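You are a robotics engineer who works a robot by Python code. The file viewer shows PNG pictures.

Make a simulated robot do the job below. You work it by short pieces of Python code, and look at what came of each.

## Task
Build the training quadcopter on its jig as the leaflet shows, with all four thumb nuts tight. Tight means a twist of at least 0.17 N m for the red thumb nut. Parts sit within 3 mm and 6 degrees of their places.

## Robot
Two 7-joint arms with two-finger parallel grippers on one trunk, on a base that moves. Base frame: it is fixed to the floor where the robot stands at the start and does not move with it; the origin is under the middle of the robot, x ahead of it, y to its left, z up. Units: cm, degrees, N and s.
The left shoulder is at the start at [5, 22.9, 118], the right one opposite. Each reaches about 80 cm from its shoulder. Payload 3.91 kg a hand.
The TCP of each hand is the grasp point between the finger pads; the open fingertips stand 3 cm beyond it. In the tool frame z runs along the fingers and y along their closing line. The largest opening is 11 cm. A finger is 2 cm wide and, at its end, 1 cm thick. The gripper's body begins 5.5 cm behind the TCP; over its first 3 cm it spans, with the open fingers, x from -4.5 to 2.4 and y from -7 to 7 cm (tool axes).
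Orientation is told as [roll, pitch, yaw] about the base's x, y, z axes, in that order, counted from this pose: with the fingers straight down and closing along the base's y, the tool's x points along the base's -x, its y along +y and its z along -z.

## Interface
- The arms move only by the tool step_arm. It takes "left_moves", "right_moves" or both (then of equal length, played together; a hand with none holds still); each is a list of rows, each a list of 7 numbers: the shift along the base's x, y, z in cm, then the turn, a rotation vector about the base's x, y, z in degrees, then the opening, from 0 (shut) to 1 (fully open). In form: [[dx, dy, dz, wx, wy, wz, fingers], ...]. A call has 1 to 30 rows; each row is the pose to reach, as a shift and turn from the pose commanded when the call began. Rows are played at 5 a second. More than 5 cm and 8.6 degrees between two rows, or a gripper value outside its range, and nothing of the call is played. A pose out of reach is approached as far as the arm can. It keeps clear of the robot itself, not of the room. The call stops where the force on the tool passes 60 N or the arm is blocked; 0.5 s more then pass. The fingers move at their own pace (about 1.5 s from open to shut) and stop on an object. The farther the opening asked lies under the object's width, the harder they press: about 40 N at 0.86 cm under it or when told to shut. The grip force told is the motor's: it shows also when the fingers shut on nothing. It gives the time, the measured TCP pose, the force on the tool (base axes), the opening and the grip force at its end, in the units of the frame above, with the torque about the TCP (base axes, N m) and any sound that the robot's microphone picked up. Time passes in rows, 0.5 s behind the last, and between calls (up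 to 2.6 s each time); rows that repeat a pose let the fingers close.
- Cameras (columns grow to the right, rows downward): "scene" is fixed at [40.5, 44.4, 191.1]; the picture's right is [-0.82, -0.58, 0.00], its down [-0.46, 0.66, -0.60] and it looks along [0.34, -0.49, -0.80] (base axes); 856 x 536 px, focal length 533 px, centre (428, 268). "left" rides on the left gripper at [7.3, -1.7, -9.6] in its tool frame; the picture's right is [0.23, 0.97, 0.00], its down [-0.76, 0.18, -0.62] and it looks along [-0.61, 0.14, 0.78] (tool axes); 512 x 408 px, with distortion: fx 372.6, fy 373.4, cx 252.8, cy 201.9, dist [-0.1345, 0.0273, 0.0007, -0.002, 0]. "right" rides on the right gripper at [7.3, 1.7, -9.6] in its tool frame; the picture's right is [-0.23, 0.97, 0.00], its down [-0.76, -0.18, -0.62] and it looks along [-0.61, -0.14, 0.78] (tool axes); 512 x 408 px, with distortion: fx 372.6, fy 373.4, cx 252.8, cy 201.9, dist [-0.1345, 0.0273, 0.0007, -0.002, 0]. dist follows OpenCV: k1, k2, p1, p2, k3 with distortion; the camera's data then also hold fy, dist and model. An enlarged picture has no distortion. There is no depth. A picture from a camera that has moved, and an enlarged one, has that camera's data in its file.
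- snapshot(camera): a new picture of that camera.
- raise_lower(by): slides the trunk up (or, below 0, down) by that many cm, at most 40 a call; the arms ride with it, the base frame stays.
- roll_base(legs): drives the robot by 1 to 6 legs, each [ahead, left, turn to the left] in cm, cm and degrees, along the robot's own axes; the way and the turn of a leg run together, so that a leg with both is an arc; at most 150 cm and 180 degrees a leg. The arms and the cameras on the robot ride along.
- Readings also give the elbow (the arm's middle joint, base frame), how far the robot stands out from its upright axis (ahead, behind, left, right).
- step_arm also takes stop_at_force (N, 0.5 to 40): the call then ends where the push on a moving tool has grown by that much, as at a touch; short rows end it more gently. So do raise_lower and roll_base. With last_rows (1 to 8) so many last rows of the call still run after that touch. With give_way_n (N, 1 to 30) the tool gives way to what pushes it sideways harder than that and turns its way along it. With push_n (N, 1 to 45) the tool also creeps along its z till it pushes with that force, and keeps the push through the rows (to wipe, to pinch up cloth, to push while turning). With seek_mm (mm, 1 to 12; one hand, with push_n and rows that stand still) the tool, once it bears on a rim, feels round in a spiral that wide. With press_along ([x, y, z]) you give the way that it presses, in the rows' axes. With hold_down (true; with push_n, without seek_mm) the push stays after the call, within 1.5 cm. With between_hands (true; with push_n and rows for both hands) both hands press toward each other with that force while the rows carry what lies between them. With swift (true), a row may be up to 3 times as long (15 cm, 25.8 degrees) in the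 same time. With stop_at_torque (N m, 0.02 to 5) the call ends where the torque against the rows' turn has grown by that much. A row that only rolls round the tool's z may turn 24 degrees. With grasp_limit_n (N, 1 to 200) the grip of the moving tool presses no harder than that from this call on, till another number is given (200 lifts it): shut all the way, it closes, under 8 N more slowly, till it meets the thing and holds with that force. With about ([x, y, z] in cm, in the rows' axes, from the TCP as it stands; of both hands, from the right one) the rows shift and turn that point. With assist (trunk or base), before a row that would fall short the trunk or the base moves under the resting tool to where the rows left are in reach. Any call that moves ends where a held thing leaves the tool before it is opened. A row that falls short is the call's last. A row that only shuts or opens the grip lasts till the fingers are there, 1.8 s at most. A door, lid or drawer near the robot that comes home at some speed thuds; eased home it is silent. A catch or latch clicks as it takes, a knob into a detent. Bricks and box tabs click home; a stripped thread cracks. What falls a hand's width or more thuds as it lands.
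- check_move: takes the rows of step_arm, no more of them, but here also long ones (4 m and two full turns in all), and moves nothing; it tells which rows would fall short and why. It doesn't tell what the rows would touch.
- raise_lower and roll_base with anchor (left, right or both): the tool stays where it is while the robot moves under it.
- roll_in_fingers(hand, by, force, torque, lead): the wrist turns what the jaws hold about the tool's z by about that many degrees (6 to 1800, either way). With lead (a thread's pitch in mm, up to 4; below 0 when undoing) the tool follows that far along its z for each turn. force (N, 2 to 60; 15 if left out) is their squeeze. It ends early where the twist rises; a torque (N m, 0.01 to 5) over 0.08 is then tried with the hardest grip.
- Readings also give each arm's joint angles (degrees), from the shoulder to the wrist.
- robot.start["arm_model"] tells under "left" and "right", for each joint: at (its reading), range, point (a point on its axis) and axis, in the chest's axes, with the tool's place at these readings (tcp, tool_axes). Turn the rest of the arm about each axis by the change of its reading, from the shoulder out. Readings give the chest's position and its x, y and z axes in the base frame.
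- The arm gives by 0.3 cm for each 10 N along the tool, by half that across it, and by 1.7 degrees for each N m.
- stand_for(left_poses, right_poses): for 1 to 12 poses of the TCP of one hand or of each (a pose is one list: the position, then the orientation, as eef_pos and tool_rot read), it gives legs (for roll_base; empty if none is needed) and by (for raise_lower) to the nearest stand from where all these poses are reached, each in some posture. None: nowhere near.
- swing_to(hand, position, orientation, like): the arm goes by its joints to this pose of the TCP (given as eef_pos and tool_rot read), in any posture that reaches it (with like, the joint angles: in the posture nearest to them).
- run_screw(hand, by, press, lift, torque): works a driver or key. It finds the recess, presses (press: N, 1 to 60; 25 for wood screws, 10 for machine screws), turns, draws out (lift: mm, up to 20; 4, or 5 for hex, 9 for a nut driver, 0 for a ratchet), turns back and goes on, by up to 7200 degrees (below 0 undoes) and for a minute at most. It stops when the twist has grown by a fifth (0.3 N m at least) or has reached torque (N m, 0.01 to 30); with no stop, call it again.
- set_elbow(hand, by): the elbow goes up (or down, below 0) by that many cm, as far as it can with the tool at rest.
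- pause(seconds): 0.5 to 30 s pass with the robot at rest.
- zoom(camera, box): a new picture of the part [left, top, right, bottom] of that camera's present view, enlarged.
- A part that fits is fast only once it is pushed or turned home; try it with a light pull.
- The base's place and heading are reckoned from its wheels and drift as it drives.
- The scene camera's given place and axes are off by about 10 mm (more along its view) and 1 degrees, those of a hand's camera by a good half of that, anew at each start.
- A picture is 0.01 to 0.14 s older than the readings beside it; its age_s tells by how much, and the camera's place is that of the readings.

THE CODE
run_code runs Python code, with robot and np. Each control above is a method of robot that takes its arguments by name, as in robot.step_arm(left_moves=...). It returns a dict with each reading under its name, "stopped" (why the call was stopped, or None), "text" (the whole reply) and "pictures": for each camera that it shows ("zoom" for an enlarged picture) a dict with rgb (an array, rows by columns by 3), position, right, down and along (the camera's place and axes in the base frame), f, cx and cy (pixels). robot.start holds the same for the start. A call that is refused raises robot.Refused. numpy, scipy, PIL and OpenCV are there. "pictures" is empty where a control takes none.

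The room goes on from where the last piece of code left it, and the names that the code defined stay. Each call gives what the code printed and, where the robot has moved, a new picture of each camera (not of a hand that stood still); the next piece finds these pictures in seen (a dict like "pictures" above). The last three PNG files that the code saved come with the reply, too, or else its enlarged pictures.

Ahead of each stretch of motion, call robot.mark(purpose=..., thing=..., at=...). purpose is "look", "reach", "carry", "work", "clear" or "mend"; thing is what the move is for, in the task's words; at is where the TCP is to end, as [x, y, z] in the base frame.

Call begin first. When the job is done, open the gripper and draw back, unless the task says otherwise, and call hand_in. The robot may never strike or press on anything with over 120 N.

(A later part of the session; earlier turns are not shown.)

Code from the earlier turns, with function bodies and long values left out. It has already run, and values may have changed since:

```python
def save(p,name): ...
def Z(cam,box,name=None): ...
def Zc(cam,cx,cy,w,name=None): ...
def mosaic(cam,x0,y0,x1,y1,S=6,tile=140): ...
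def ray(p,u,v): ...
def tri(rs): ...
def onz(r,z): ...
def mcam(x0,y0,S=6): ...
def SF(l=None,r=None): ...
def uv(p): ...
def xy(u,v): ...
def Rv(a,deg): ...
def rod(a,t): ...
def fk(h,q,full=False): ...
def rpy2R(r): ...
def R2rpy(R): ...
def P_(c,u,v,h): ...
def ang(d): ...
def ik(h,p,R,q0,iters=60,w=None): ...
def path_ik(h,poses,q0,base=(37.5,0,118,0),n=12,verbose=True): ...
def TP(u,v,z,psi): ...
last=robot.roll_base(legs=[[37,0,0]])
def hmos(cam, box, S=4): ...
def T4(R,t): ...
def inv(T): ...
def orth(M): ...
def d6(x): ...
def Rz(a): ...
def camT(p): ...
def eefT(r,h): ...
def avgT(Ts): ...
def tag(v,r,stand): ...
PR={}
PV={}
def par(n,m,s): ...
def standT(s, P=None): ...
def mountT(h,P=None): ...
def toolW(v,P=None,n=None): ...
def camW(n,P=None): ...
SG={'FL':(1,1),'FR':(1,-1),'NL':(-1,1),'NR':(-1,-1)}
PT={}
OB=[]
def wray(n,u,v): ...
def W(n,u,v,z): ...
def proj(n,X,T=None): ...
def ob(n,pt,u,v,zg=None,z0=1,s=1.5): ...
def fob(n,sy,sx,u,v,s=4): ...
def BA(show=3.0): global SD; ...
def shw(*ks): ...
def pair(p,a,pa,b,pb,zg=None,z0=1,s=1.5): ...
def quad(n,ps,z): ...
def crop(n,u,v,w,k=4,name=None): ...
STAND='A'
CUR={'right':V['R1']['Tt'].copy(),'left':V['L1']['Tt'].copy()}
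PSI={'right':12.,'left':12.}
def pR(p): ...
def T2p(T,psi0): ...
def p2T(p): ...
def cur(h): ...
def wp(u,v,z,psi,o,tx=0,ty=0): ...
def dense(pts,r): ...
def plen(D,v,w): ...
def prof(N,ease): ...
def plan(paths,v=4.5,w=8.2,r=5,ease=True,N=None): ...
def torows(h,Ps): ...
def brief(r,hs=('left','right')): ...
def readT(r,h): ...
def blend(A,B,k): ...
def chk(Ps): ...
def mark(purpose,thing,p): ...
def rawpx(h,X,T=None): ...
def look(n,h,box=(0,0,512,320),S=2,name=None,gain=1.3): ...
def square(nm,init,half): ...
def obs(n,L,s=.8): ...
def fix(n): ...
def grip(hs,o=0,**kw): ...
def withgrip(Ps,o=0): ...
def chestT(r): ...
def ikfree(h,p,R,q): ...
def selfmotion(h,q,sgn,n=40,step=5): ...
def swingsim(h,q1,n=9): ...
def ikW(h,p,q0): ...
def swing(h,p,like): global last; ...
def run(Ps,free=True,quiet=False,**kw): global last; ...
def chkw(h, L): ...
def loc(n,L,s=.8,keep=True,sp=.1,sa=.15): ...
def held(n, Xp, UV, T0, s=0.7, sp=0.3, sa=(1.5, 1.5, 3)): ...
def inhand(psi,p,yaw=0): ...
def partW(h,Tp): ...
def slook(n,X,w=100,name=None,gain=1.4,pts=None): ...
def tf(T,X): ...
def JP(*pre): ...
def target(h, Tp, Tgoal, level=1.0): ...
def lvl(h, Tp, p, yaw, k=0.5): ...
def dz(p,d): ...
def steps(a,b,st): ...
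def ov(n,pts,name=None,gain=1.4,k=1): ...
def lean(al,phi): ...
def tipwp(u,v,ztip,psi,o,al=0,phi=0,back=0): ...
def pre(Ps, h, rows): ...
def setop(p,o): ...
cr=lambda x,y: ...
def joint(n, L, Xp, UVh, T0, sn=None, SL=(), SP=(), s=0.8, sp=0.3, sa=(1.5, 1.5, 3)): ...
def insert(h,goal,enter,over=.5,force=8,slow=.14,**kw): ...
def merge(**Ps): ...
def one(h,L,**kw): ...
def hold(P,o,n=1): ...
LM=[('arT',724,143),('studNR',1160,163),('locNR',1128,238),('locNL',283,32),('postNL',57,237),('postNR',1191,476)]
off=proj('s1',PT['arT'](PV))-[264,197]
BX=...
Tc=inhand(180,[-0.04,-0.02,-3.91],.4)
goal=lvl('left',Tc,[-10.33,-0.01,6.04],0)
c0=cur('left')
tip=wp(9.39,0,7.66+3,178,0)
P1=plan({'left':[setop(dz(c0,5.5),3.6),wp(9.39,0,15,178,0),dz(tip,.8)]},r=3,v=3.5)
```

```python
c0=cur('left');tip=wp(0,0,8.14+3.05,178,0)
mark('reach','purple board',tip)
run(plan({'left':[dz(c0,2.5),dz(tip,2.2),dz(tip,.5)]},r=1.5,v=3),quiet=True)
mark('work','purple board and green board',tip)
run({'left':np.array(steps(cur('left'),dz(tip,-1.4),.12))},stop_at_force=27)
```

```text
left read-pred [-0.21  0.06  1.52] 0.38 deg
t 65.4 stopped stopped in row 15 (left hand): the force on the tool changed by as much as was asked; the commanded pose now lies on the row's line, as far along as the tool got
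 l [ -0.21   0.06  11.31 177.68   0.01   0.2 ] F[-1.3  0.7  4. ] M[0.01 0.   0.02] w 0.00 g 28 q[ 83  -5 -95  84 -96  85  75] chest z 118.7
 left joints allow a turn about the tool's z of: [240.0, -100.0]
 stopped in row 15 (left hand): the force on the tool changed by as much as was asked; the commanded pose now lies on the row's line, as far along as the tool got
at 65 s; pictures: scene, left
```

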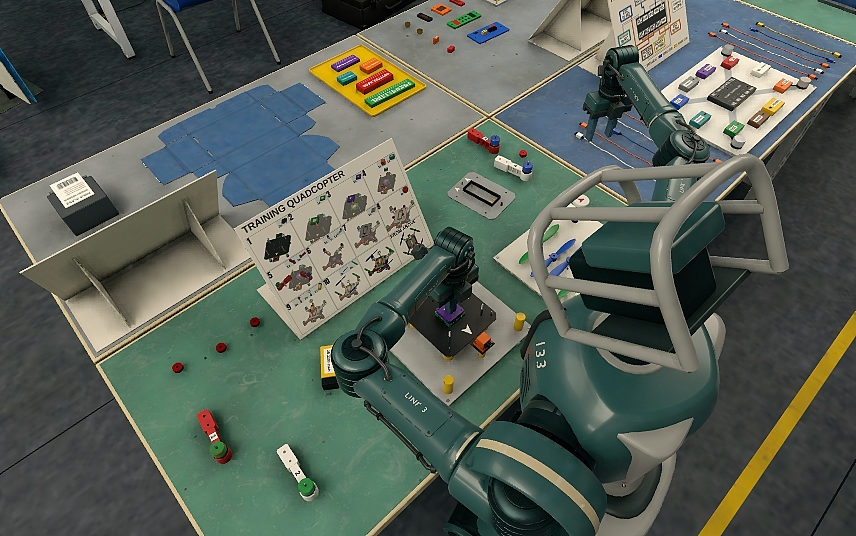

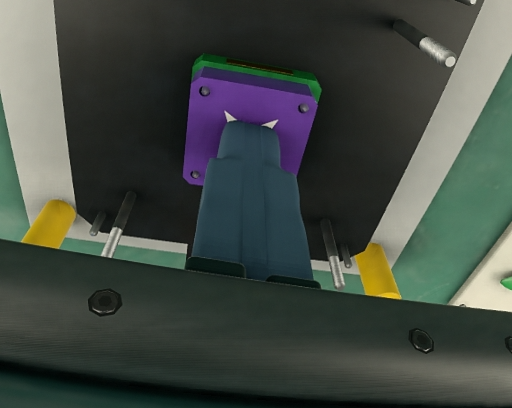

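```python
A1c=np.array([17.1,52.7]);
for al in(0,5,8):
    print(al,end=' ');chkw('left',[wp(0,0,17,178,3),tipwp(*A1c,.9,172.5,4.2,al,172.5,7),tipwp(*A1c,.9,172.5,4.2,al,172.5)])
```

```text
0 left 3 rows: left hand would fall short: row 2, 3 (row 2: joint 4 at its end (1 is at the shoulder); short by 2.1 cm and 0.0 degrees; no clear posture reaches the last pose from here; it does with the base 10.0 cm ahead and 0.0 to the left; it does with the tool turned by [13.0, -27.0, 0.0] degrees about the base axes; with assist the robot looks for a place from which the rows are in reach)
5 left 3 rows: left hand would fall short: row 3 (row 3: the arm is stretched; short by 3.4 cm and 0.0 degrees; the last pose is in reach with the trunk moved by -10.0 cm; with assist the robot looks for a place from which the rows are in reach)
8 left 3 rows: every row is in reach
at 65 s; pictures: scene
```

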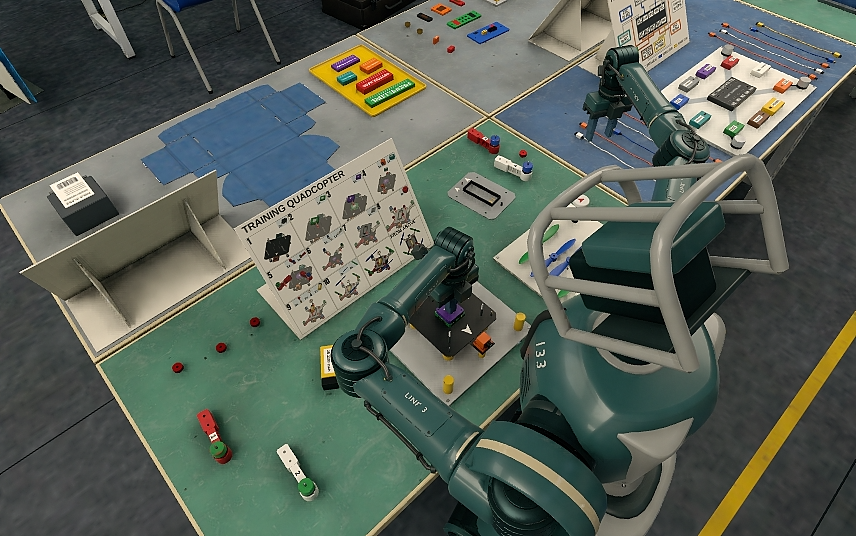

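```python
a1h=tipwp(*A1c,.9,172.5,4.4,14,172.5,6)
mark('reach','red arm with green motor',a1h)
P1=plan({'left':[wp(0,0,16.5,178,1),np.r_[11,42,16,174,lean(10,172.5),4.4],a1h]},r=[3,8]);chk(P1);run(P1)
look('L6','left',box=(60,0,460,290),S=2.5,name='a.png',gain=1.2)
```

```text
15 rows: every row is in reach
  left read-pred [-0.01  0.   -0.21] 0.22 deg
t 69.0 stopped None
 l [ 14.93  52.99   9.43 172.55  -2.   -13.76] F[-0.1 -0.6  0.1] M[-0.01  0.01  0.02] w 4.39 g 0 q[ 79  40 -85  48 -92  69 -12] chest z 118.7
 left joints allow a turn about the tool's z of: [160.0, -180.0]
L6 (787, 1097, 3)
at 69 s; pictures: scene, left, a.png
```

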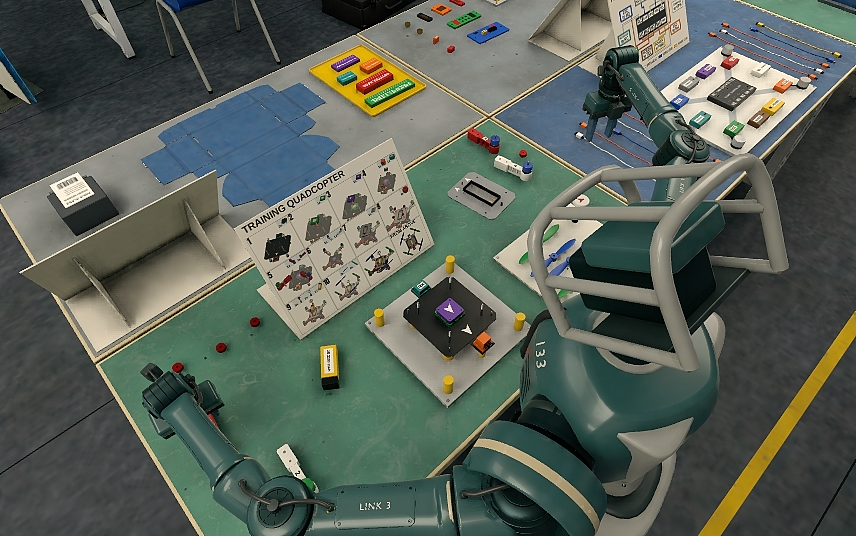

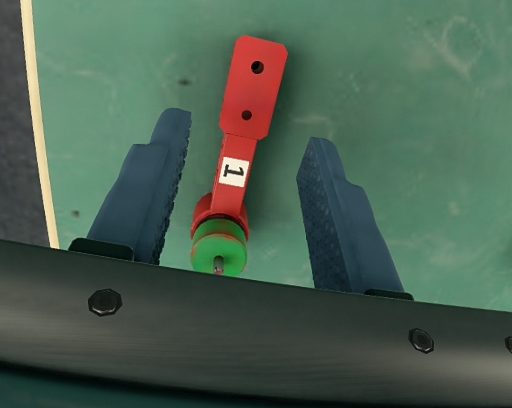

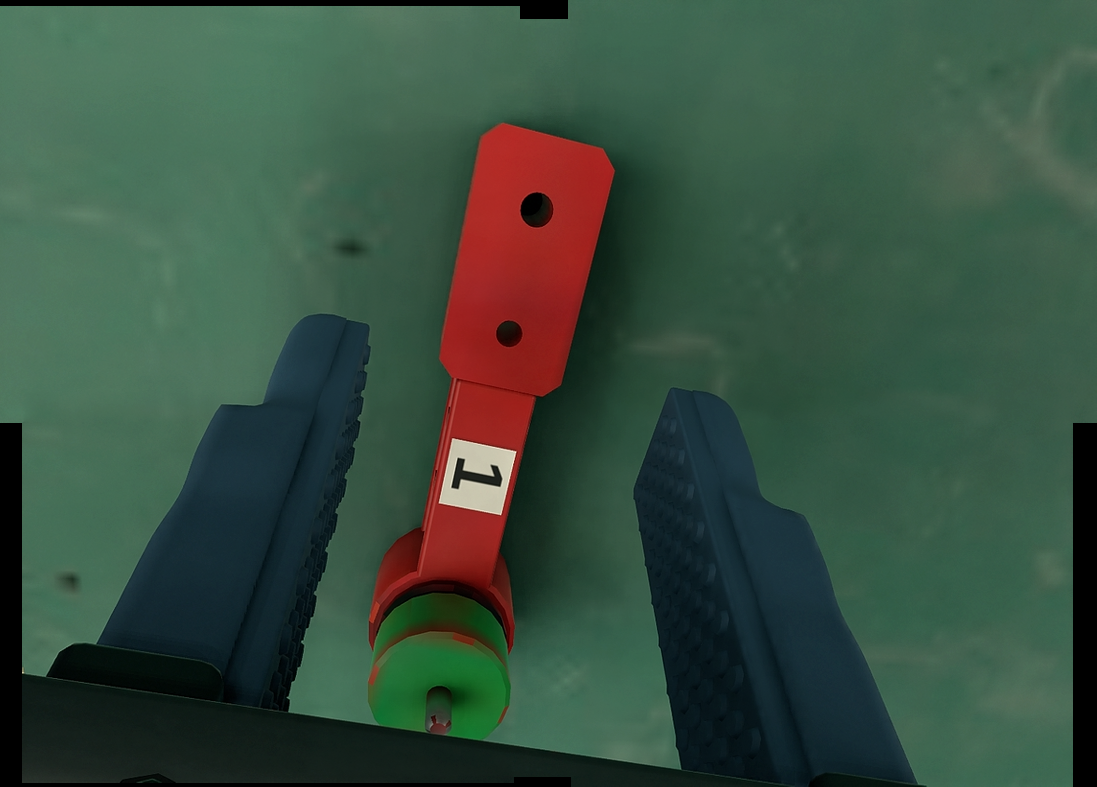

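```python
pair('a1i','L6',(537,210),'sC',(264,666),'arm',2.5,s=.8);obs('L6',[('a1o',509,333)]);obs('L6',[('sh1',439,728)],s=2)
for i,(a_,b_) in enumerate([((452,438),(294,777)),((517,451),(329,761)),((502,515),(346,799)),((438,502),(311,815))]): pair('a1l%d'%i,'L6',a_,'sC',b_,'alab',2.4,s=1)
pair('spL4','L6',(350,247),'sC',(212,790),0,s=2);pair('spL5','L6',(68,581),'sC',(153,1105),0,s=2)
BA();shw('mount_left','dvL6','zarm','zalab','zshaft','zt');fix('L6')
def armT(i,o): return T4(Rz(ang(o-i)),i)
Ta=armT(PT['a1i'](PV),PT['a1o'](PV));print(Ta[:3,3],ang(Ta[:2,0]))
for k in['a1o','a1l0','a1l1','a1l2','a1l3','sh1']: print(k,tf(inv(Ta),PT[k](PV)))
print(tf(inv(Ta),[W('L6',*p,PV['zarm'][0]) for p in[(502,122),(481,137),(604,148),(615,171),(440,359),(561,386)]]))
```

```text
rms 0.6236218262787608 fing 2.416771168391595
  bad ('sC', 'a1l0', 294, 777, 1) [-0.32  4.75]
  bad ('sC', 'a1l2', 346, 799, 1) [ 0.73 -4.77]
mount_left [0.183, 0.253, 0.363, 0.541, 0.06, 0.405] +- [0.028, 0.04, 0.049, 0.085, 0.083, 0.064]
dvL6 [0.016, -0.037, 0.007, 0.012, -0.002, -0.019] +- [0.052, 0.051, 0.057, 0.097, 0.099, 0.094]
zarm [2.571] +- [0.04]
zalab [2.641] +- [0.049]
zshaft [5.991] +- [0.045]
zt [81.833] +- [0.081]
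fix left [ 14.95  53.04   9.47 172.57  -1.91 -13.8    4.4 ]
[18.33 52.49  2.57] 171.9
a1o [ 2.26 -0.    0.  ]
a1l0 [ 4.48 -0.65  0.07]
a1l1 [4.48 0.64 0.07]
a1l2 [5.9  0.65 0.07]
a1l3 [ 5.87 -0.65  0.07]
sh1 [8.95 0.01 3.42]
[[-1.26 -0.92  0.  ]
 [-0.94 -1.23  0.  ]
 [-1.26  0.92  0.  ]
 [-0.94  1.21  0.  ]
 [ 3.02 -1.18  0.  ]
 [ 3.04  1.21  0.  ]]
at 69 s; pictures: none, as the robot has not moved
```

```python
OB[:]=[o for o in OB if not o[1].startswith('a1l')]
for k in list(PR):
    if k.startswith('pa1l') or k=='zalab': del PR[k],PV[k]
ARML=tf(inv(Ta),[W('L6',*p,2.57) for p in[(452,438),(517,451),(502,515),(438,502)]]);print(ARML)
par('plate',[7.9,7.0],1)
for k,s_ in SG.items():
    PT['pu'+k]=(lambda P,s=s_: np.array([s[0]*P['plate'][0],s[1]*P['plate'][1],P['arrow'][3]]))
    PT['pv'+k]=(lambda P,s=s_: np.array([s[0]*P['plate'][1],s[1]*P['plate'][0],P['arrow'][3]]))
par('notch',[-5.2],1);PT['arN']=lambda P:np.array([P['notch'][0],0,P['arrow'][3]])
obs('L5',[('puNL',310,107),('puNR',1068,284),('pvNR',1161,236)]);obs('R8',[('pvFL',510,11),('puFL',591,66),('puFR',746,720),('arN',117,547)]);obs('R4',[('puNL',193,71),('arN',573,467),('puFR',1365,637)])
BA();shw('plate','notch','loc','stud')
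def armgrip(Ta,al,o=4.2,x=1.2,zt_=.9,flip=False,psi=None,back=0):
    p=tf(Ta,[x,0,0]);hd=ang(Ta[:2,0]);ps=hd if psi is None else psi+(hd-psi+180)%360-180
    return tipwp(p[0],p[1],zt_,ps,o,al,hd,back)
ag=armgrip(Ta,14,psi=172);Ta1=inv(p2T(ag))@Ta
mark('reach','red arm with green motor',ag)
run({'left':hold(one('left',[ag],v=2),0)})
def armgoal(k): s=SG[k];return T4(Rz(ang(np.array(s,float))),[5*s[0],5*s[1],6.04+2.57])
def tgt(h,Tp,Tg,psi): return np.r_[T2p(Tg@inv(Tp),psi),0]
hv=dz(tgt('left',Ta1,armgoal('NL'),135),5.6)
mark('carry','red arm with green motor',hv)
P1=plan({'left':[setop(armgrip(Ta,14,psi=172,back=10),0),dz(hv,3.5)+[3,9,0,8,0,0,0],dz(hv,2),hv]},r=[6,4,1.5]);chk(P1);run(P1)
look('L7','left',box=(0,0,512,300),S=2.5,name='a.png',gain=1.5)
slook('s1',[-6,6,9],90,'b.png',pts=JP('stud','loc'),gain=1.7)
```

```text
[[ 4.51 -0.65 -0.  ]
 [ 4.51  0.67 -0.  ]
 [ 5.91  0.67 -0.  ]
 [ 5.9  -0.67 -0.  ]]
rms 0.5741906368167369 fing 2.3971514145849966
  bad ('R8', 'puFL', 591, 66, 0.8) [-2.44 -1.46]
  bad ('R8', 'puFR', 746, 720, 0.8) [-0.85  2.83]
plate [7.986, 6.792] +- [0.011, 0.01]
notch [-5.185] +- [0.014]
loc [6.605, 7.562] +- [0.008, 0.061]
stud [4.994, 10.49] +- [0.006, 0.061]
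  left read-pred [-0.05 -0.02  0.12] 0.33 deg
t 71.1 stopped None
 l [ 16.37  52.74   3.93 172.16  -1.98 -13.66] F[-0.4  0.8  1.5] M[ 0.01 -0.03  0.01] w 2.33 g 40 q[ 74  31 -84  33 -90  64 -20] chest z 118.7
 left joints allow a turn about the tool's z of: [150.0, -190.0]
16 rows: every row is in reach
  left read-pred [-0.07 -0.1  -0.14] 0.43 deg
t 74.7 stopped None
 l [ -6.43   6.26  15.31 135.35 -10.12  -9.96] F[ 0.2  0.8 -0.5] M[-0.03 -0.01  0.02] w 2.33 g 40 q[  86   16  -93  119 -105   79   47] chest z 118.6
 left joints allow a turn about the tool's z of: [220.0, -140.0]
L7 (843, 1430, 3)
at 75 s; pictures: scene, left, a.png, b.png
```

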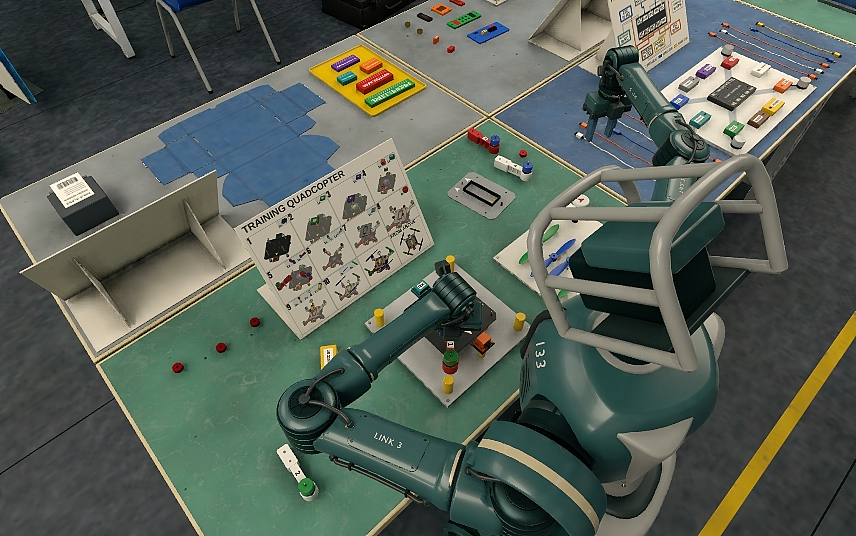

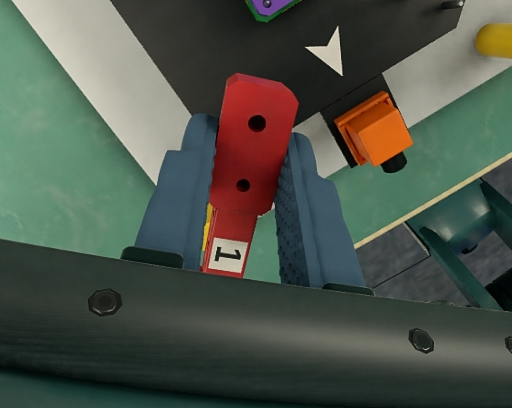

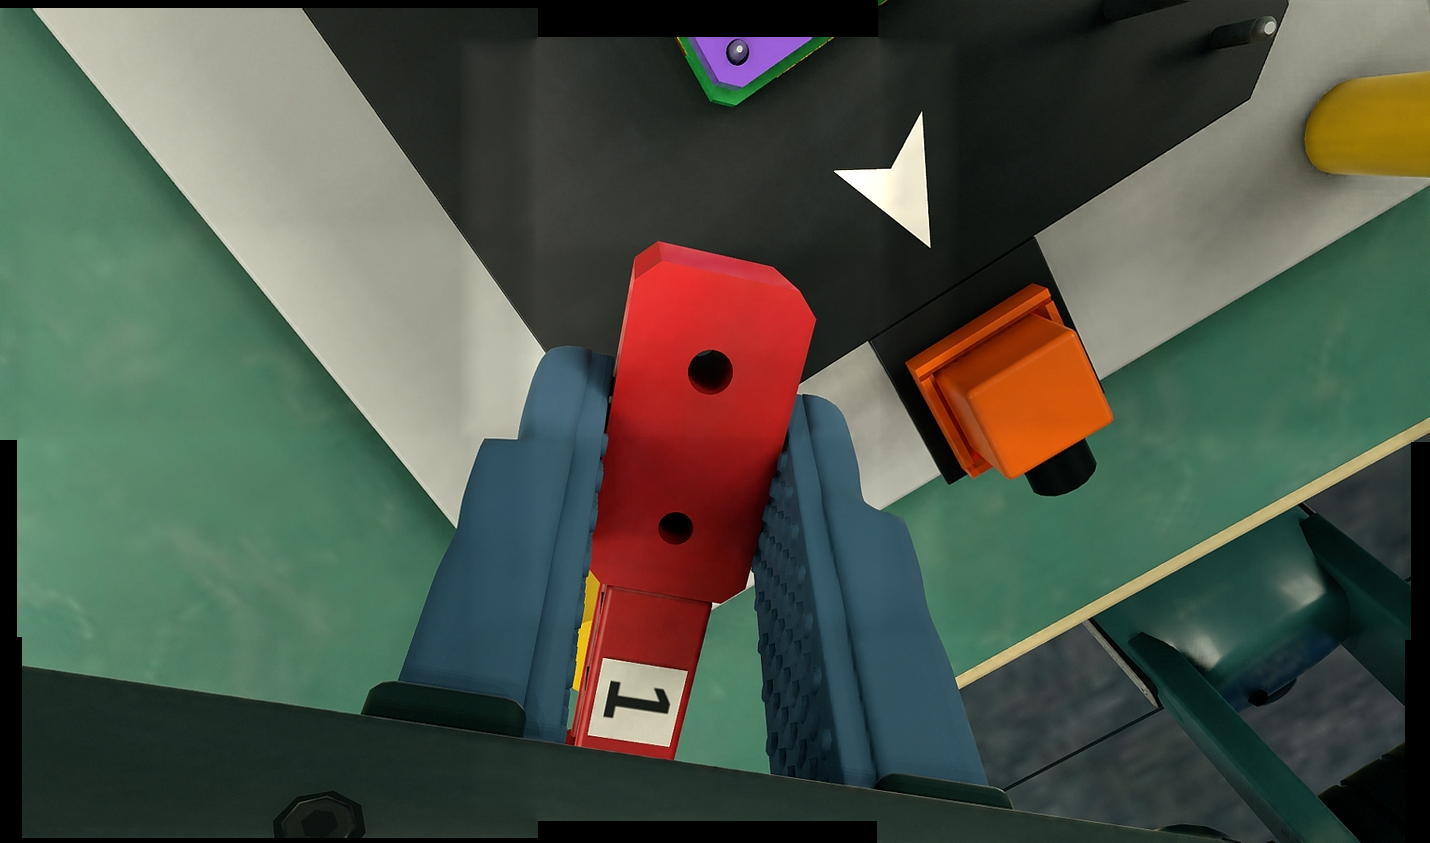

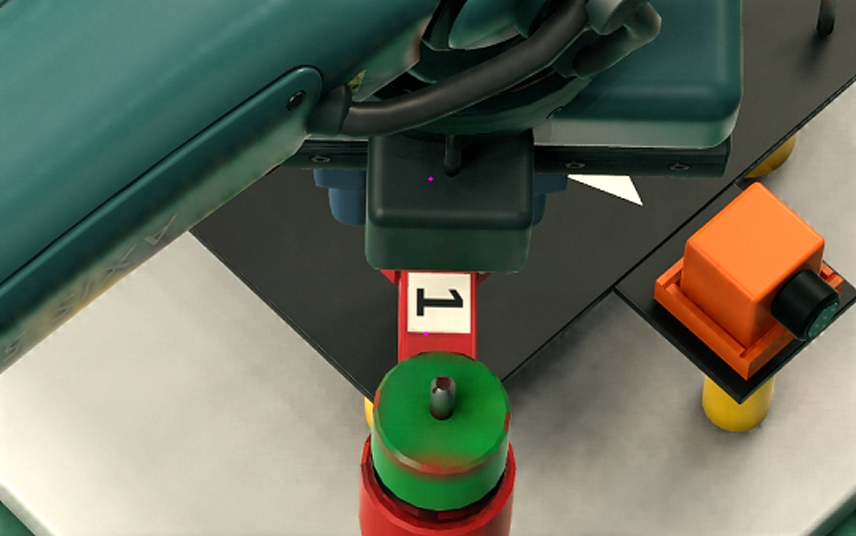

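```python
ARM=np.vstack([[[0,0,0],[2.263,0,0]],ARML*[1,1,0]]);ARM[2:,1]=[-.66,.66,.66,-.66];SHAFT=[8.93,0,3.42]
LM=[('arT',930,247),('arL',834,171),('arR',922,111),('arN',891,168),('locNR',1270,26),('puNR',1251,98),('pinNL',739,50)]
UVh=[(710,372),(675,528),(603,659),(687,671),(670,747),(588,735)]
Tp=joint('L7',LM,ARM,UVh,Ta1,sp=.1,sa=(.7,1.5,.7))
Tp=joint('L7',LM,ARM,UVh,Ta1,'s1',[('arT',642,206)],[(ARM[5],408,333),(ARM[4],470,334),(SHAFT,443,383)],sp=.1,sa=(.7,1.5,.7))
```

```text
dv [ 0.09 -0.04  0.04  0.01  0.01  0.17] held [-0.06 -0.01 -0.1  -0.4   0.09  0.32] off [0. 0.]
  res [[0.6, 0.6], [-0.3, -0.5], [-0.4, 0.1], [-0.4, -0.2], [-0.1, 0.8], [0.1, -0.5], [0.4, -0.5]]
  res [[-0.4, -0.1], [0.4, 0.8], [-0.8, -0.8], [1.5, 0.1], [0.2, 0.2], [-0.8, -0.2]]
fix left [ -6.29   6.23  15.34 135.06 -10.05  -9.96   0.  ]
part at [-4.88  4.83 14.01] rpy [ -0.33   0.25 135.38]
dv [ 0.07 -0.02  0.05  0.06  0.07  0.13] held [-0.04  0.   -0.18 -0.03 -0.41  0.31] off [1.93 0.97]
  res [[0.5, 0.7], [-0.5, -0.5], [-0.5, 0.0], [-0.5, -0.2], [0.1, 0.9], [0.3, -0.2], [0.1, -1.0]]
  res [[-0.6, 0.4], [0.4, 0.6], [-0.5, -1.0], [1.5, 0.1], [0.2, 0.5], [-0.6, -0.2]]
  res [[0.1, 0.1]]
  res [[-0.9, -0.8], [0.1, 0.3], [0.1, 0.2]]
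fix left [ -6.31   6.23  15.33 135.11 -10.06 -10.04   0.  ]
part at [-4.92  4.83 13.91] rpy [  0.01  -0.2  135.41]
at 75 s; pictures: none, as the robot has not moved
```

```python
def insarm(h,goal,force=15):
    c0=cur(h);h0=c0[2]-goal[2]
    rows=steps(c0,dz(goal,min(4.9,h0-.2)),.3)+[dz(goal,4.7)]+steps(dz(goal,4.7),dz(goal,4.1),.15)+steps(dz(goal,4.1),dz(goal,1.8),.46)+steps(dz(goal,1.8),dz(goal,1.2),.2)+steps(dz(goal,1.2),dz(goal,.3),.3)+steps(dz(goal,.3),dz(goal,-.8),.16)
    print(len(rows),'goal',goal);return run({h:np.array(rows)},stop_at_force=force)
goal=tgt('left',Tp,armgoal('NL'),135)
mark('carry','red arm with green motor',goal)
insarm('left',goal)
slook('s1',[-8,8,7],100,'a.png',pts=tf(armgoal('NL'),np.vstack([ARM,SHAFT])),gain=1.7)
```

```text
25 goal [ -6.39   6.4   10.02 134.7  -10.27 -10.11   0.  ]
  left read-pred [-0.19  0.24  0.85] 0.52 deg
t 80.6 stopped stopped in row 25 (left hand): the force on the tool changed by as much as was asked; the commanded pose now lies on the row's line, as far along as the tool got
 l [ -6.58   6.64  10.07 134.66  -9.96  -9.7 ] F[ 0.1  0.4 -0.2] M[ 0.   -0.02  0.02] w 2.33 g 40 q[  81   16  -98  117 -113   75   47] chest z 118.7
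 left joints allow a turn about the tool's z of: [230.0, -160.0]
 stopped in row 25 (left hand): the force on the tool changed by as much as was asked; the commanded pose now lies on the row's line, as far along as the tool got
at 81 s; pictures: scene, left, a.png
```

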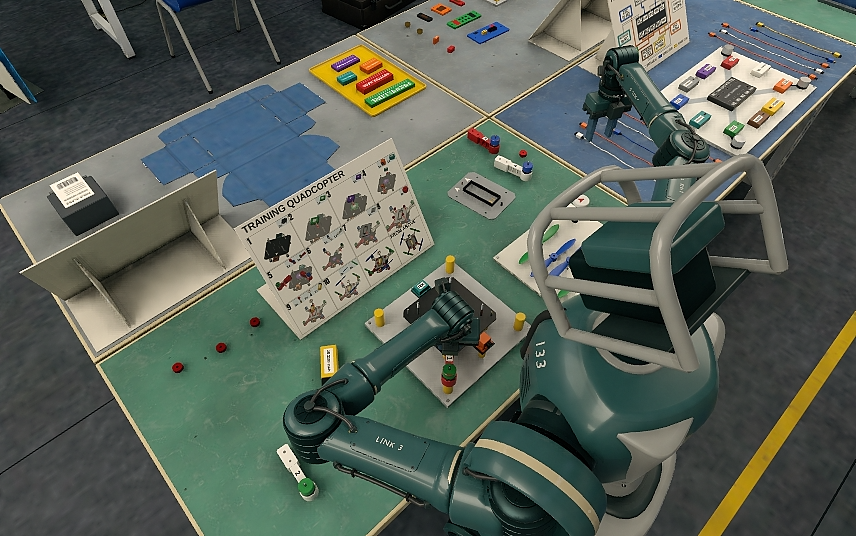

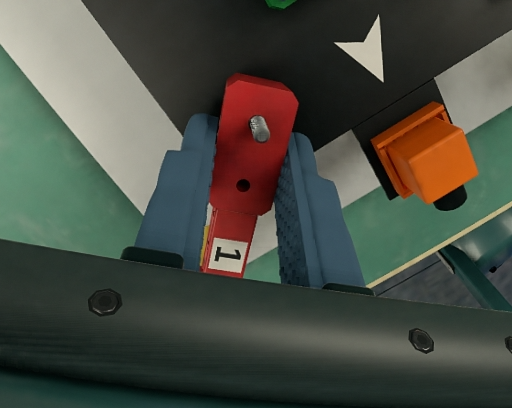

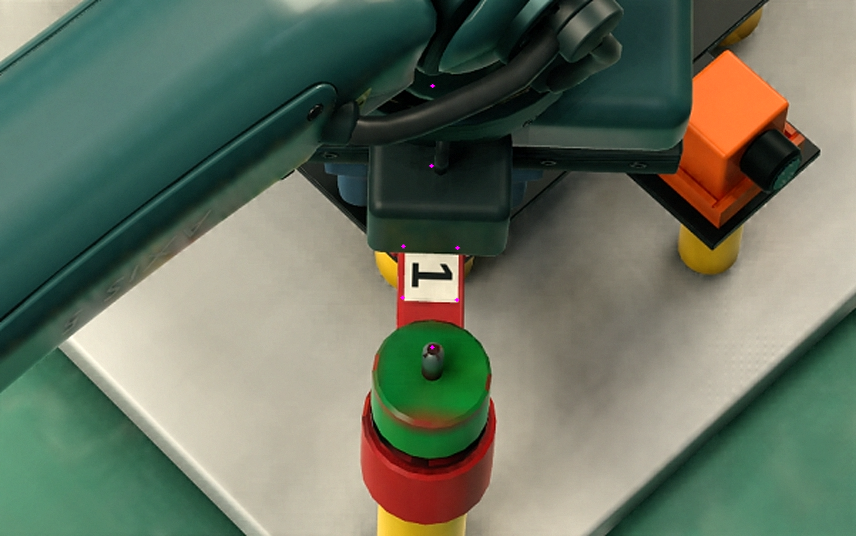

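```python
def pose6(p): T=standT(STAND)@p2T(p);return [float(x) for x in np.r_[T[:3,3],R2rpy(T[:3,:3])]]
def robotW(r=None):
    r=r or last;T=inv(standT(STAND))@chestT(r);return np.array([T[0,3],T[1,3],ang(T[:2,0]),T[2,3]])
def sfW(l=None,r=None):
    kw={}
    if l: kw['left_poses']=[pose6(p) for p in l]
    if r: kw['right_poses']=[pose6(p) for p in r]
    q=robot.stand_for(**kw)
    if q['legs'] is None: return None
    b=robotW()[:3].copy()
    for a,s,t in q['legs']: b[:2]+=Rz(b[2])[:2,:2]@[a,s];b[2]+=t
    return np.r_[b,q['by']]
print(robotW())
Ta3=armT(W('sB',406,96,2.57),W('sB',439,116,2.57));Ta4=armT(W('sB',570,264,2.57),W('sB',611,282,2.57));Ta2=armT(PT['a2i'](PV),PT['a2o'](PV))
print(Ta3[:3,3],ang(Ta3[:2,0]),Ta4[:3,3],ang(Ta4[:2,0]))
for al in(0,8,14,20,25): print('arm3',al,sfW(r=[armgrip(Ta3,al,psi=-178)]))
seenS=set()
for u in(26,30,34,38,41):
    for v in(-55,-45,-35,-25):
        s=sfW(r=[wp(u,v,4,-180,0)])
        if s is not None: seenS.add(tuple(np.round(s,1).tolist()))
for s in sorted(seenS,key=lambda s:-s[0]): print(s)
print('both',sfW(r=[armgrip(Ta3,20,psi=-178),wp(5.8,5.8,10,45,0)],l=[wp(5.8,-5.8,10,-45,0)]))
```

```text
[-39.37   3.18  12.2   36.88]
[ 44.31 -53.42   2.57] -177.9 [ 29.85 -50.05   2.57] -167.7
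arm3 0 None
arm3 8 None
arm3 14 None
arm3 20 None
arm3 25 [-40.36 -27.73  72.2  -30.  ]
(-40.4, -27.7, 27.2, -10.0)
(-40.4, -27.7, 72.2, -30.0)
(-43.5, -13.1, 72.2, -10.0)
(-43.5, -13.1, 42.2, -10.0)
both None
at 81 s; pictures: scene
```

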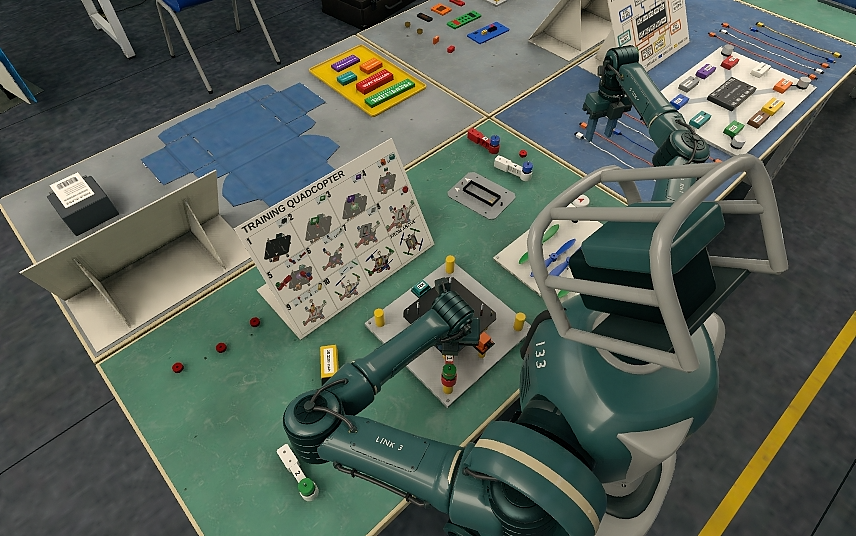

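```python
CUR['left']=standT(STAND)@p2T(goal)
c0=cur('left');mark('clear','red arm with green motor',c0);grip(['left'],3.6,quiet=True)
a2h=armgrip(Ta2,-13,o=4.4,psi=175,back=6)
c0=cur('left');up=c0.copy();up[:3]-=pR(c0)[:,2]*8
mark('reach','white arm with green motor',a2h)
P1=plan({'left':[up,np.r_[0,36,15,168,lean(-8,175),4.4],a2h]},r=[4,6]);chk(P1);run(P1)
look('L8','left',box=(60,0,460,290),S=2.5,name='a.png',gain=1.1)
```

```text
12 rows: every row is in reach
  left read-pred [-0.37  0.15 -0.07] 0.42 deg
t 84.0 stopped None
 l [  1.3   44.6    9.6  175.98   0.84  13.37] F[0.6 0.1 0.2] M[ 0.   -0.01 -0.05] w 4.36 g 0 q[ 82  48 -94  80 -90  92  16] chest z 118.8
 left joints allow a turn about the tool's z of: [180.0, -150.0]
L8 (787, 1097, 3)
at 84 s; pictures: scene, left, a.png
```

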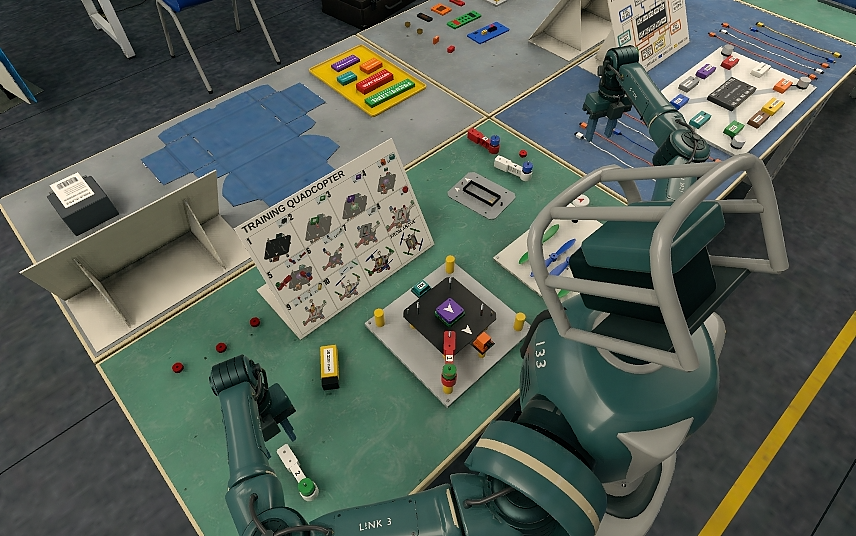

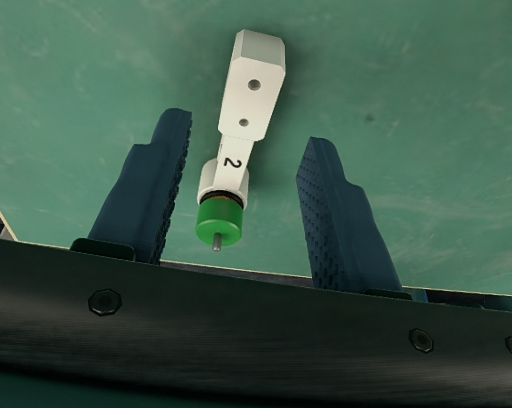

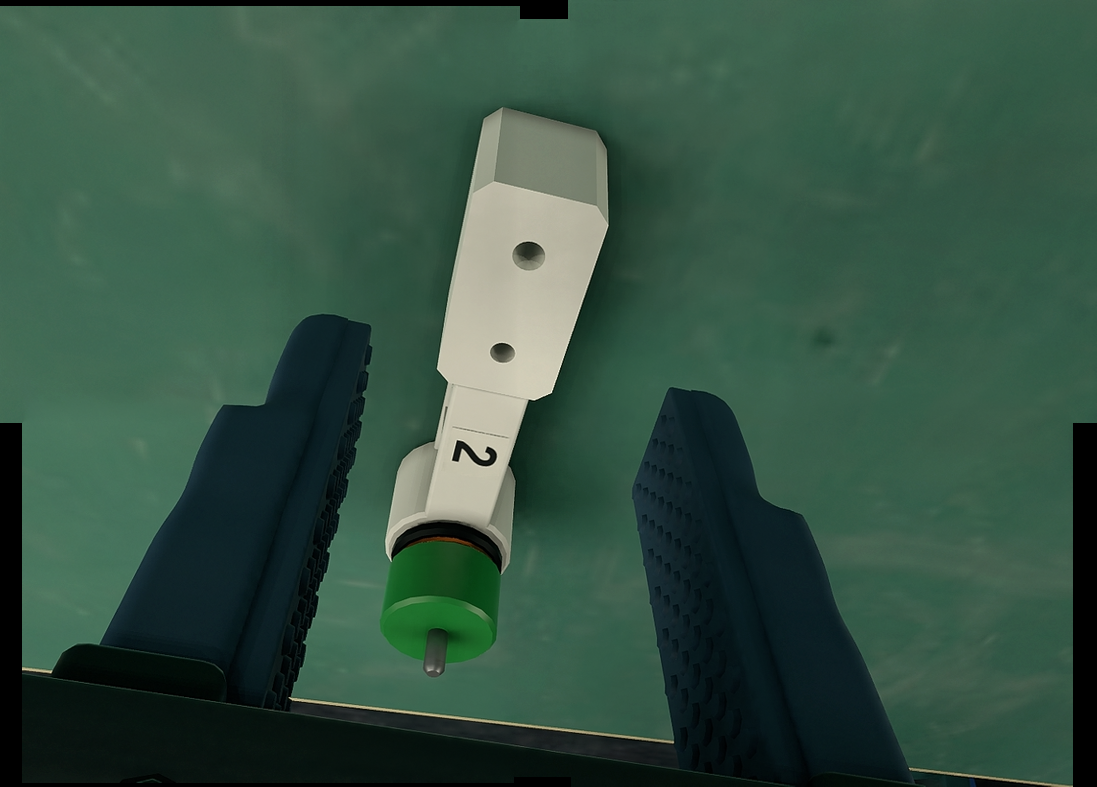

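```python
obs('L8',[('a2i',529,256),('a2o',503,353)]);obs('L8',[('spL3',824,340)],s=2.5)
pair('sh2','L8',(433,673),'sC',(867,1073),'shaft',6,s=1.5)
BA();shw('mount_left','dvL8','zarm','zshaft');fix('L8')
Ta2=armT(PT['a2i'](PV),PT['a2o'](PV));print(Ta2[:3,3],ang(Ta2[:2,0]),ang(PT['sh2'](PV)-PT['a2i'](PV)))
Ta2=armT(PT['a2i'](PV),PT['sh2'](PV))
print(tf(inv(Ta2),[W('L8',*p,PV['zarm'][0]) for p in[(495,181),(473,195),(597,205),(608,226),(437,367),(552,392)]]+[W('L8',*p,0) for p in[(503,107),(598,131)]]))
ag=armgrip(Ta2,-13,psi=175);Tp2=inv(p2T(ag))@Ta2
mark('reach','white arm with green motor',ag)
run({'left':hold(one('left',[ag],v=2),0)})
up=setop(ag,0)+[-1,-2,15,0,0,0,0]
mark('carry','white arm with green motor',up)
run(plan({'left':[up]}))
```

```text
rms 0.5685105689995772 fing 2.4516475201520675
  bad ('R8', 'puFL', 591, 66, 0.8) [-2.44 -1.46]
  bad ('R8', 'puFR', 746, 720, 0.8) [-0.86  2.84]
mount_left [0.18, 0.261, 0.351, 0.558, 0.073, 0.403] +- [0.027, 0.039, 0.048, 0.081, 0.08, 0.062]
dvL8 [0.046, -0.036, 0.033, 0.005, 0.016, -0.005] +- [0.047, 0.039, 0.057, 0.098, 0.098, 0.095]
zarm [2.582] +- [0.036]
zshaft [6.006] +- [0.039]
fix left [  1.44  44.56   9.56 175.98   0.87  13.26   4.4 ]
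[ 0.84 44.5   2.58] 175.8 175.5
[[-1.25 -0.88 -0.  ]
 [-0.91 -1.19 -0.  ]
 [-1.26  0.9  -0.  ]
 [-0.93  1.19 -0.  ]
 [ 2.96 -1.2  -0.  ]
 [ 2.99  1.2  -0.  ]
 [-1.26 -0.9  -2.58]
 [-1.26  0.93 -2.58]]
  left read-pred [ 0.19 -0.07  0.1 ] 0.31 deg
t 86.1 stopped None
 l [  0.51  44.48   3.93 175.53   1.31  13.04] F[-0.3 -1.  -0.9] M[0.   0.03 0.02] w 2.35 g 40 q[ 77  48 -97  79 -92  85  16] chest z 118.9
 left joints allow a turn about the tool's z of: [180.0, -150.0]
  left read-pred [-0.    0.01  0.08] 0.29 deg
t 87.6 stopped None
 l [ -0.69  42.55  18.91 175.53   1.31  12.94] F[-0.5 -0.2 -1. ] M[-0.01 -0.04  0.01] w 2.37 g 40 q[ 91  52 -90  91 -85 102  23] chest z 118.9
 left joints allow a turn about the tool's z of: [190.0, -150.0]
at 88 s; pictures: scene, left
```

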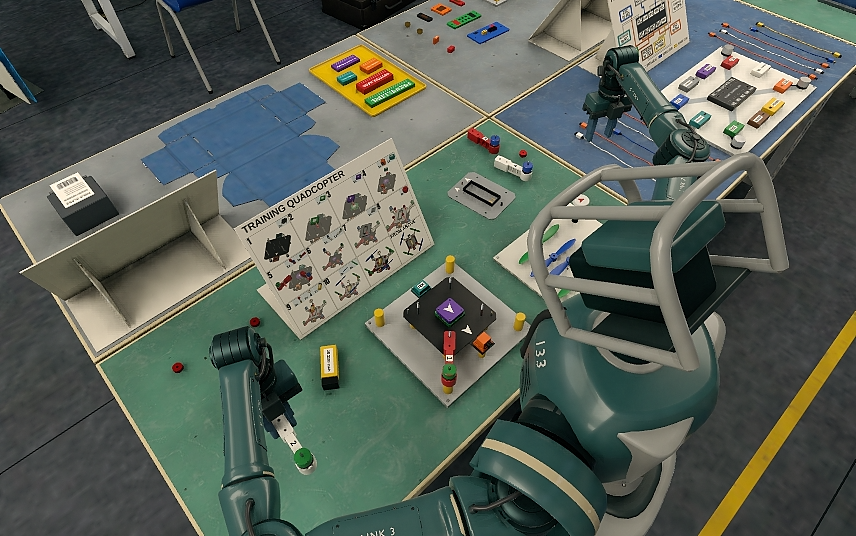

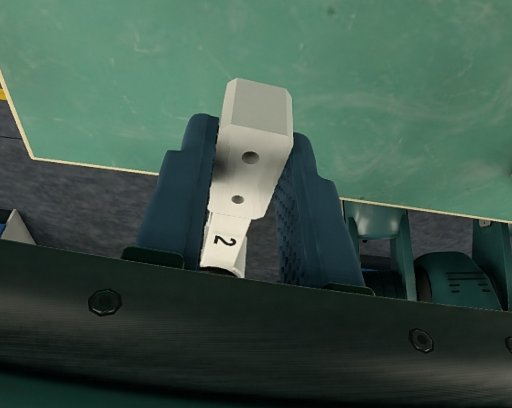

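```python
look('L9','left',box=(320,170,512,320),S=4,name='a.png',gain=2.0)
print(tri([wray('L5',370,655),wray('L7',1148,693)]),tri([wray('L5',718,720),wray('L7',1257,696)]))
slook('s1',[-35,3,5],260,'b.png',gain=1.8)
```

```text
L9 (682, 863, 3)
(array([-9.18,  2.66, 17.61]), array([0.54, 0.54])) (array([-39.  ,  -7.92, -11.32]), array([0.03, 0.03]))
at 88 s; pictures: a.png, b.png
```

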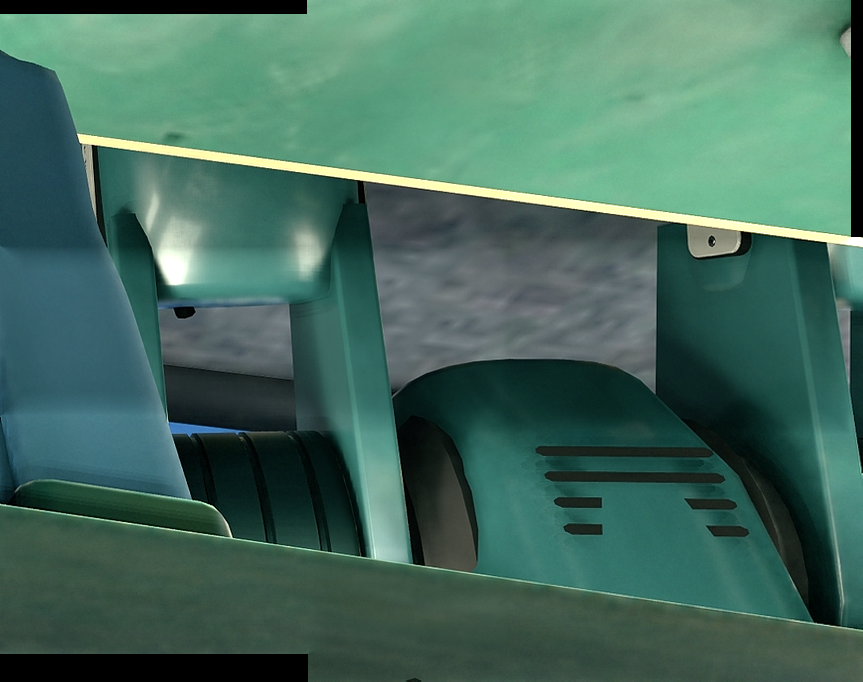

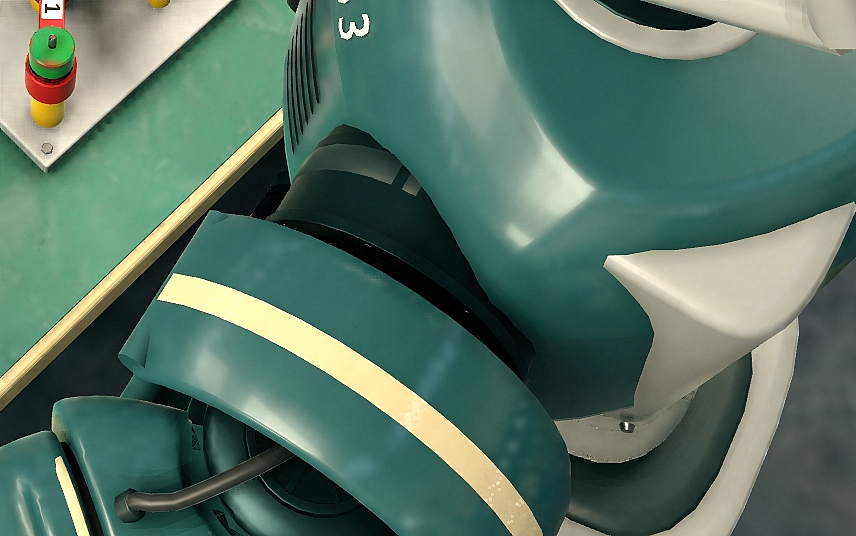

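```python
b=robotW();TR=T4(Rz(b[2]),[b[0],b[1],0])
def ony(n,u,v,y):
    o,d=wray(n,u,v);o=tf(inv(TR),o);d=TR[:3,:3].T@d;return o+d*(y-o[1])/d[1]
print('knob R',tf(inv(TR),[-39,-7.92,-11.32]),'knob L',ony('L9',184,313,11))
for y in(5,6,7): print(y,'L inner',ony('L9',360,205,y),ony('L9',400,560,y),'R inner',ony('L9',800,245,-y),ony('L9',835,620,-y))
for y in(15,16,17): print(y,'L outer',ony('L9',128,212,y),ony('L9',158,400,y))
print('pelvis',ony('L9',640,478,0),ony('L9',660,590,0))
for y in(-5,-6,-7): print('L7 R inner',ony('L7',1140,640,y),ony('L7',1320,835,y))
for y in(-15,-16,-17): print('L7 R outer',ony('L7',1310,515,y),ony('L7',1428,612,y))
print('edge',W('L5',20,470,0),W('L5',1400,715,0),W('L7',960,688,0),W('L7',1428,428,0))
```

```text
knob R [ -2.   -10.93 -11.32] knob L [-16.15  11.   -20.32]
5 L inner [ -3.75   5.   -18.34] [-9.94  5.   -3.08] R inner [ 8.58 -5.   -6.99] [ 1.65 -5.    4.2 ]
6 L inner [ -1.31   6.   -16.47] [-7.24  6.   -1.85] R inner [ 7.22 -6.   -7.98] [ 0.08 -6.    3.55]
7 L inner [  1.13   7.   -14.61] [-4.54  7.   -0.62] R inner [ 5.85 -7.   -8.96] [-1.49 -7.    2.89]
15 L outer [ -8.14  15.   -21.3 ] [-7.87 15.   -9.97]
16 L outer [ -3.65  16.   -17.9 ] [-3.41 16.   -7.38]
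17 L outer [  0.83  17.   -14.5 ] [ 1.06 17.   -4.78]
pelvis [ 2.06  0.   -1.  ] [0.68 0.   2.78]
L7 R inner [70.54 -5.   66.87] [83.81 -5.   62.56]
L7 R inner [52.13 -6.   44.89] [58.23 -6.   42.91]
L7 R inner [33.72 -7.   22.9 ] [32.64 -7.   23.25]
L7 R outer [ 12.54 -15.    -2.15] [  9.86 -15.     1.52]
L7 R outer [  9.6  -16.    -5.63] [  6.6  -16.    -1.51]
L7 R outer [  6.66 -17.    -9.11] [  3.33 -17.    -4.54]
edge [-21.33  17.05   0.  ] [-21.55 -28.43   0.  ] [-21.67   4.24  -0.  ] [-21.54 -11.82   0.  ]
at 88 s; pictures: none, as the robot has not moved
```

```python
def drive(goal,new):
    global last,STAND
    b=robotW();phi=goal[2]-b[2];ch=Rz(-b[2])[:2,:2]@(np.array(goal[:2])-b[:2]);h=np.radians(phi/2)
    tw=Rz(-phi/2)[:2,:2]@ch/(np.sin(h)/h if abs(h)>1e-6 else 1);print('leg',tw,phi)
    old=last;last=robot.roll_base(legs=[[float(tw[0]),float(tw[1]),float(phi)]])
    par('dst'+new,PV['dst'+STAND],[1.2,1.2,.8]);STAND=new
    for hh in CUR:
        CUR[hh]=readT(last,hh);PSI[hh]=T2p(inv(standT(STAND))@CUR[hh],PSI[hh]+phi)[3]
    brief(last);print('robot',robotW())
mark('reach','red arm with blue motor',[43,-53.5,4])
drive([-41,-27.5,50],'B')
look('R10','right',box=(0,0,512,300),S=2.5,name='a.png',gain=1.2)
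```

```text
leg [-17.58 -25.89] 37.8
t 93.8 stopped stopped in leg 1: the robot was blocked (the scanner: something stands in the base's way); the commanded pose is now the measured one
 l [-23.86  34.41  18.83 200.13  -4.23  12.4 ] F[-0.4 -0.3 -1.2] M[ 0.   -0.01  0.  ] w 2.37 g 40 q[ 91  52 -90  91 -85 102  23]
 r [  27.71  -56.98   19.92 -180.43   -0.1     0.2 ] F[-0.3 -0.2 -0.1] M[0.01 0.01 0.  ] w 4.53 g 0 q[  66   83  -54   45 -101   97   -2] chest z 118.9
 stops so far: 1
 stopped in leg 1: the robot was blocked (the scanner: something stands in the base's way); the commanded pose is now the measured one
robot [-42.46 -17.52  36.9   37.01]
R10 (843, 1430, 3)
at 94 s; pictures: scene, right, left, a.png
```

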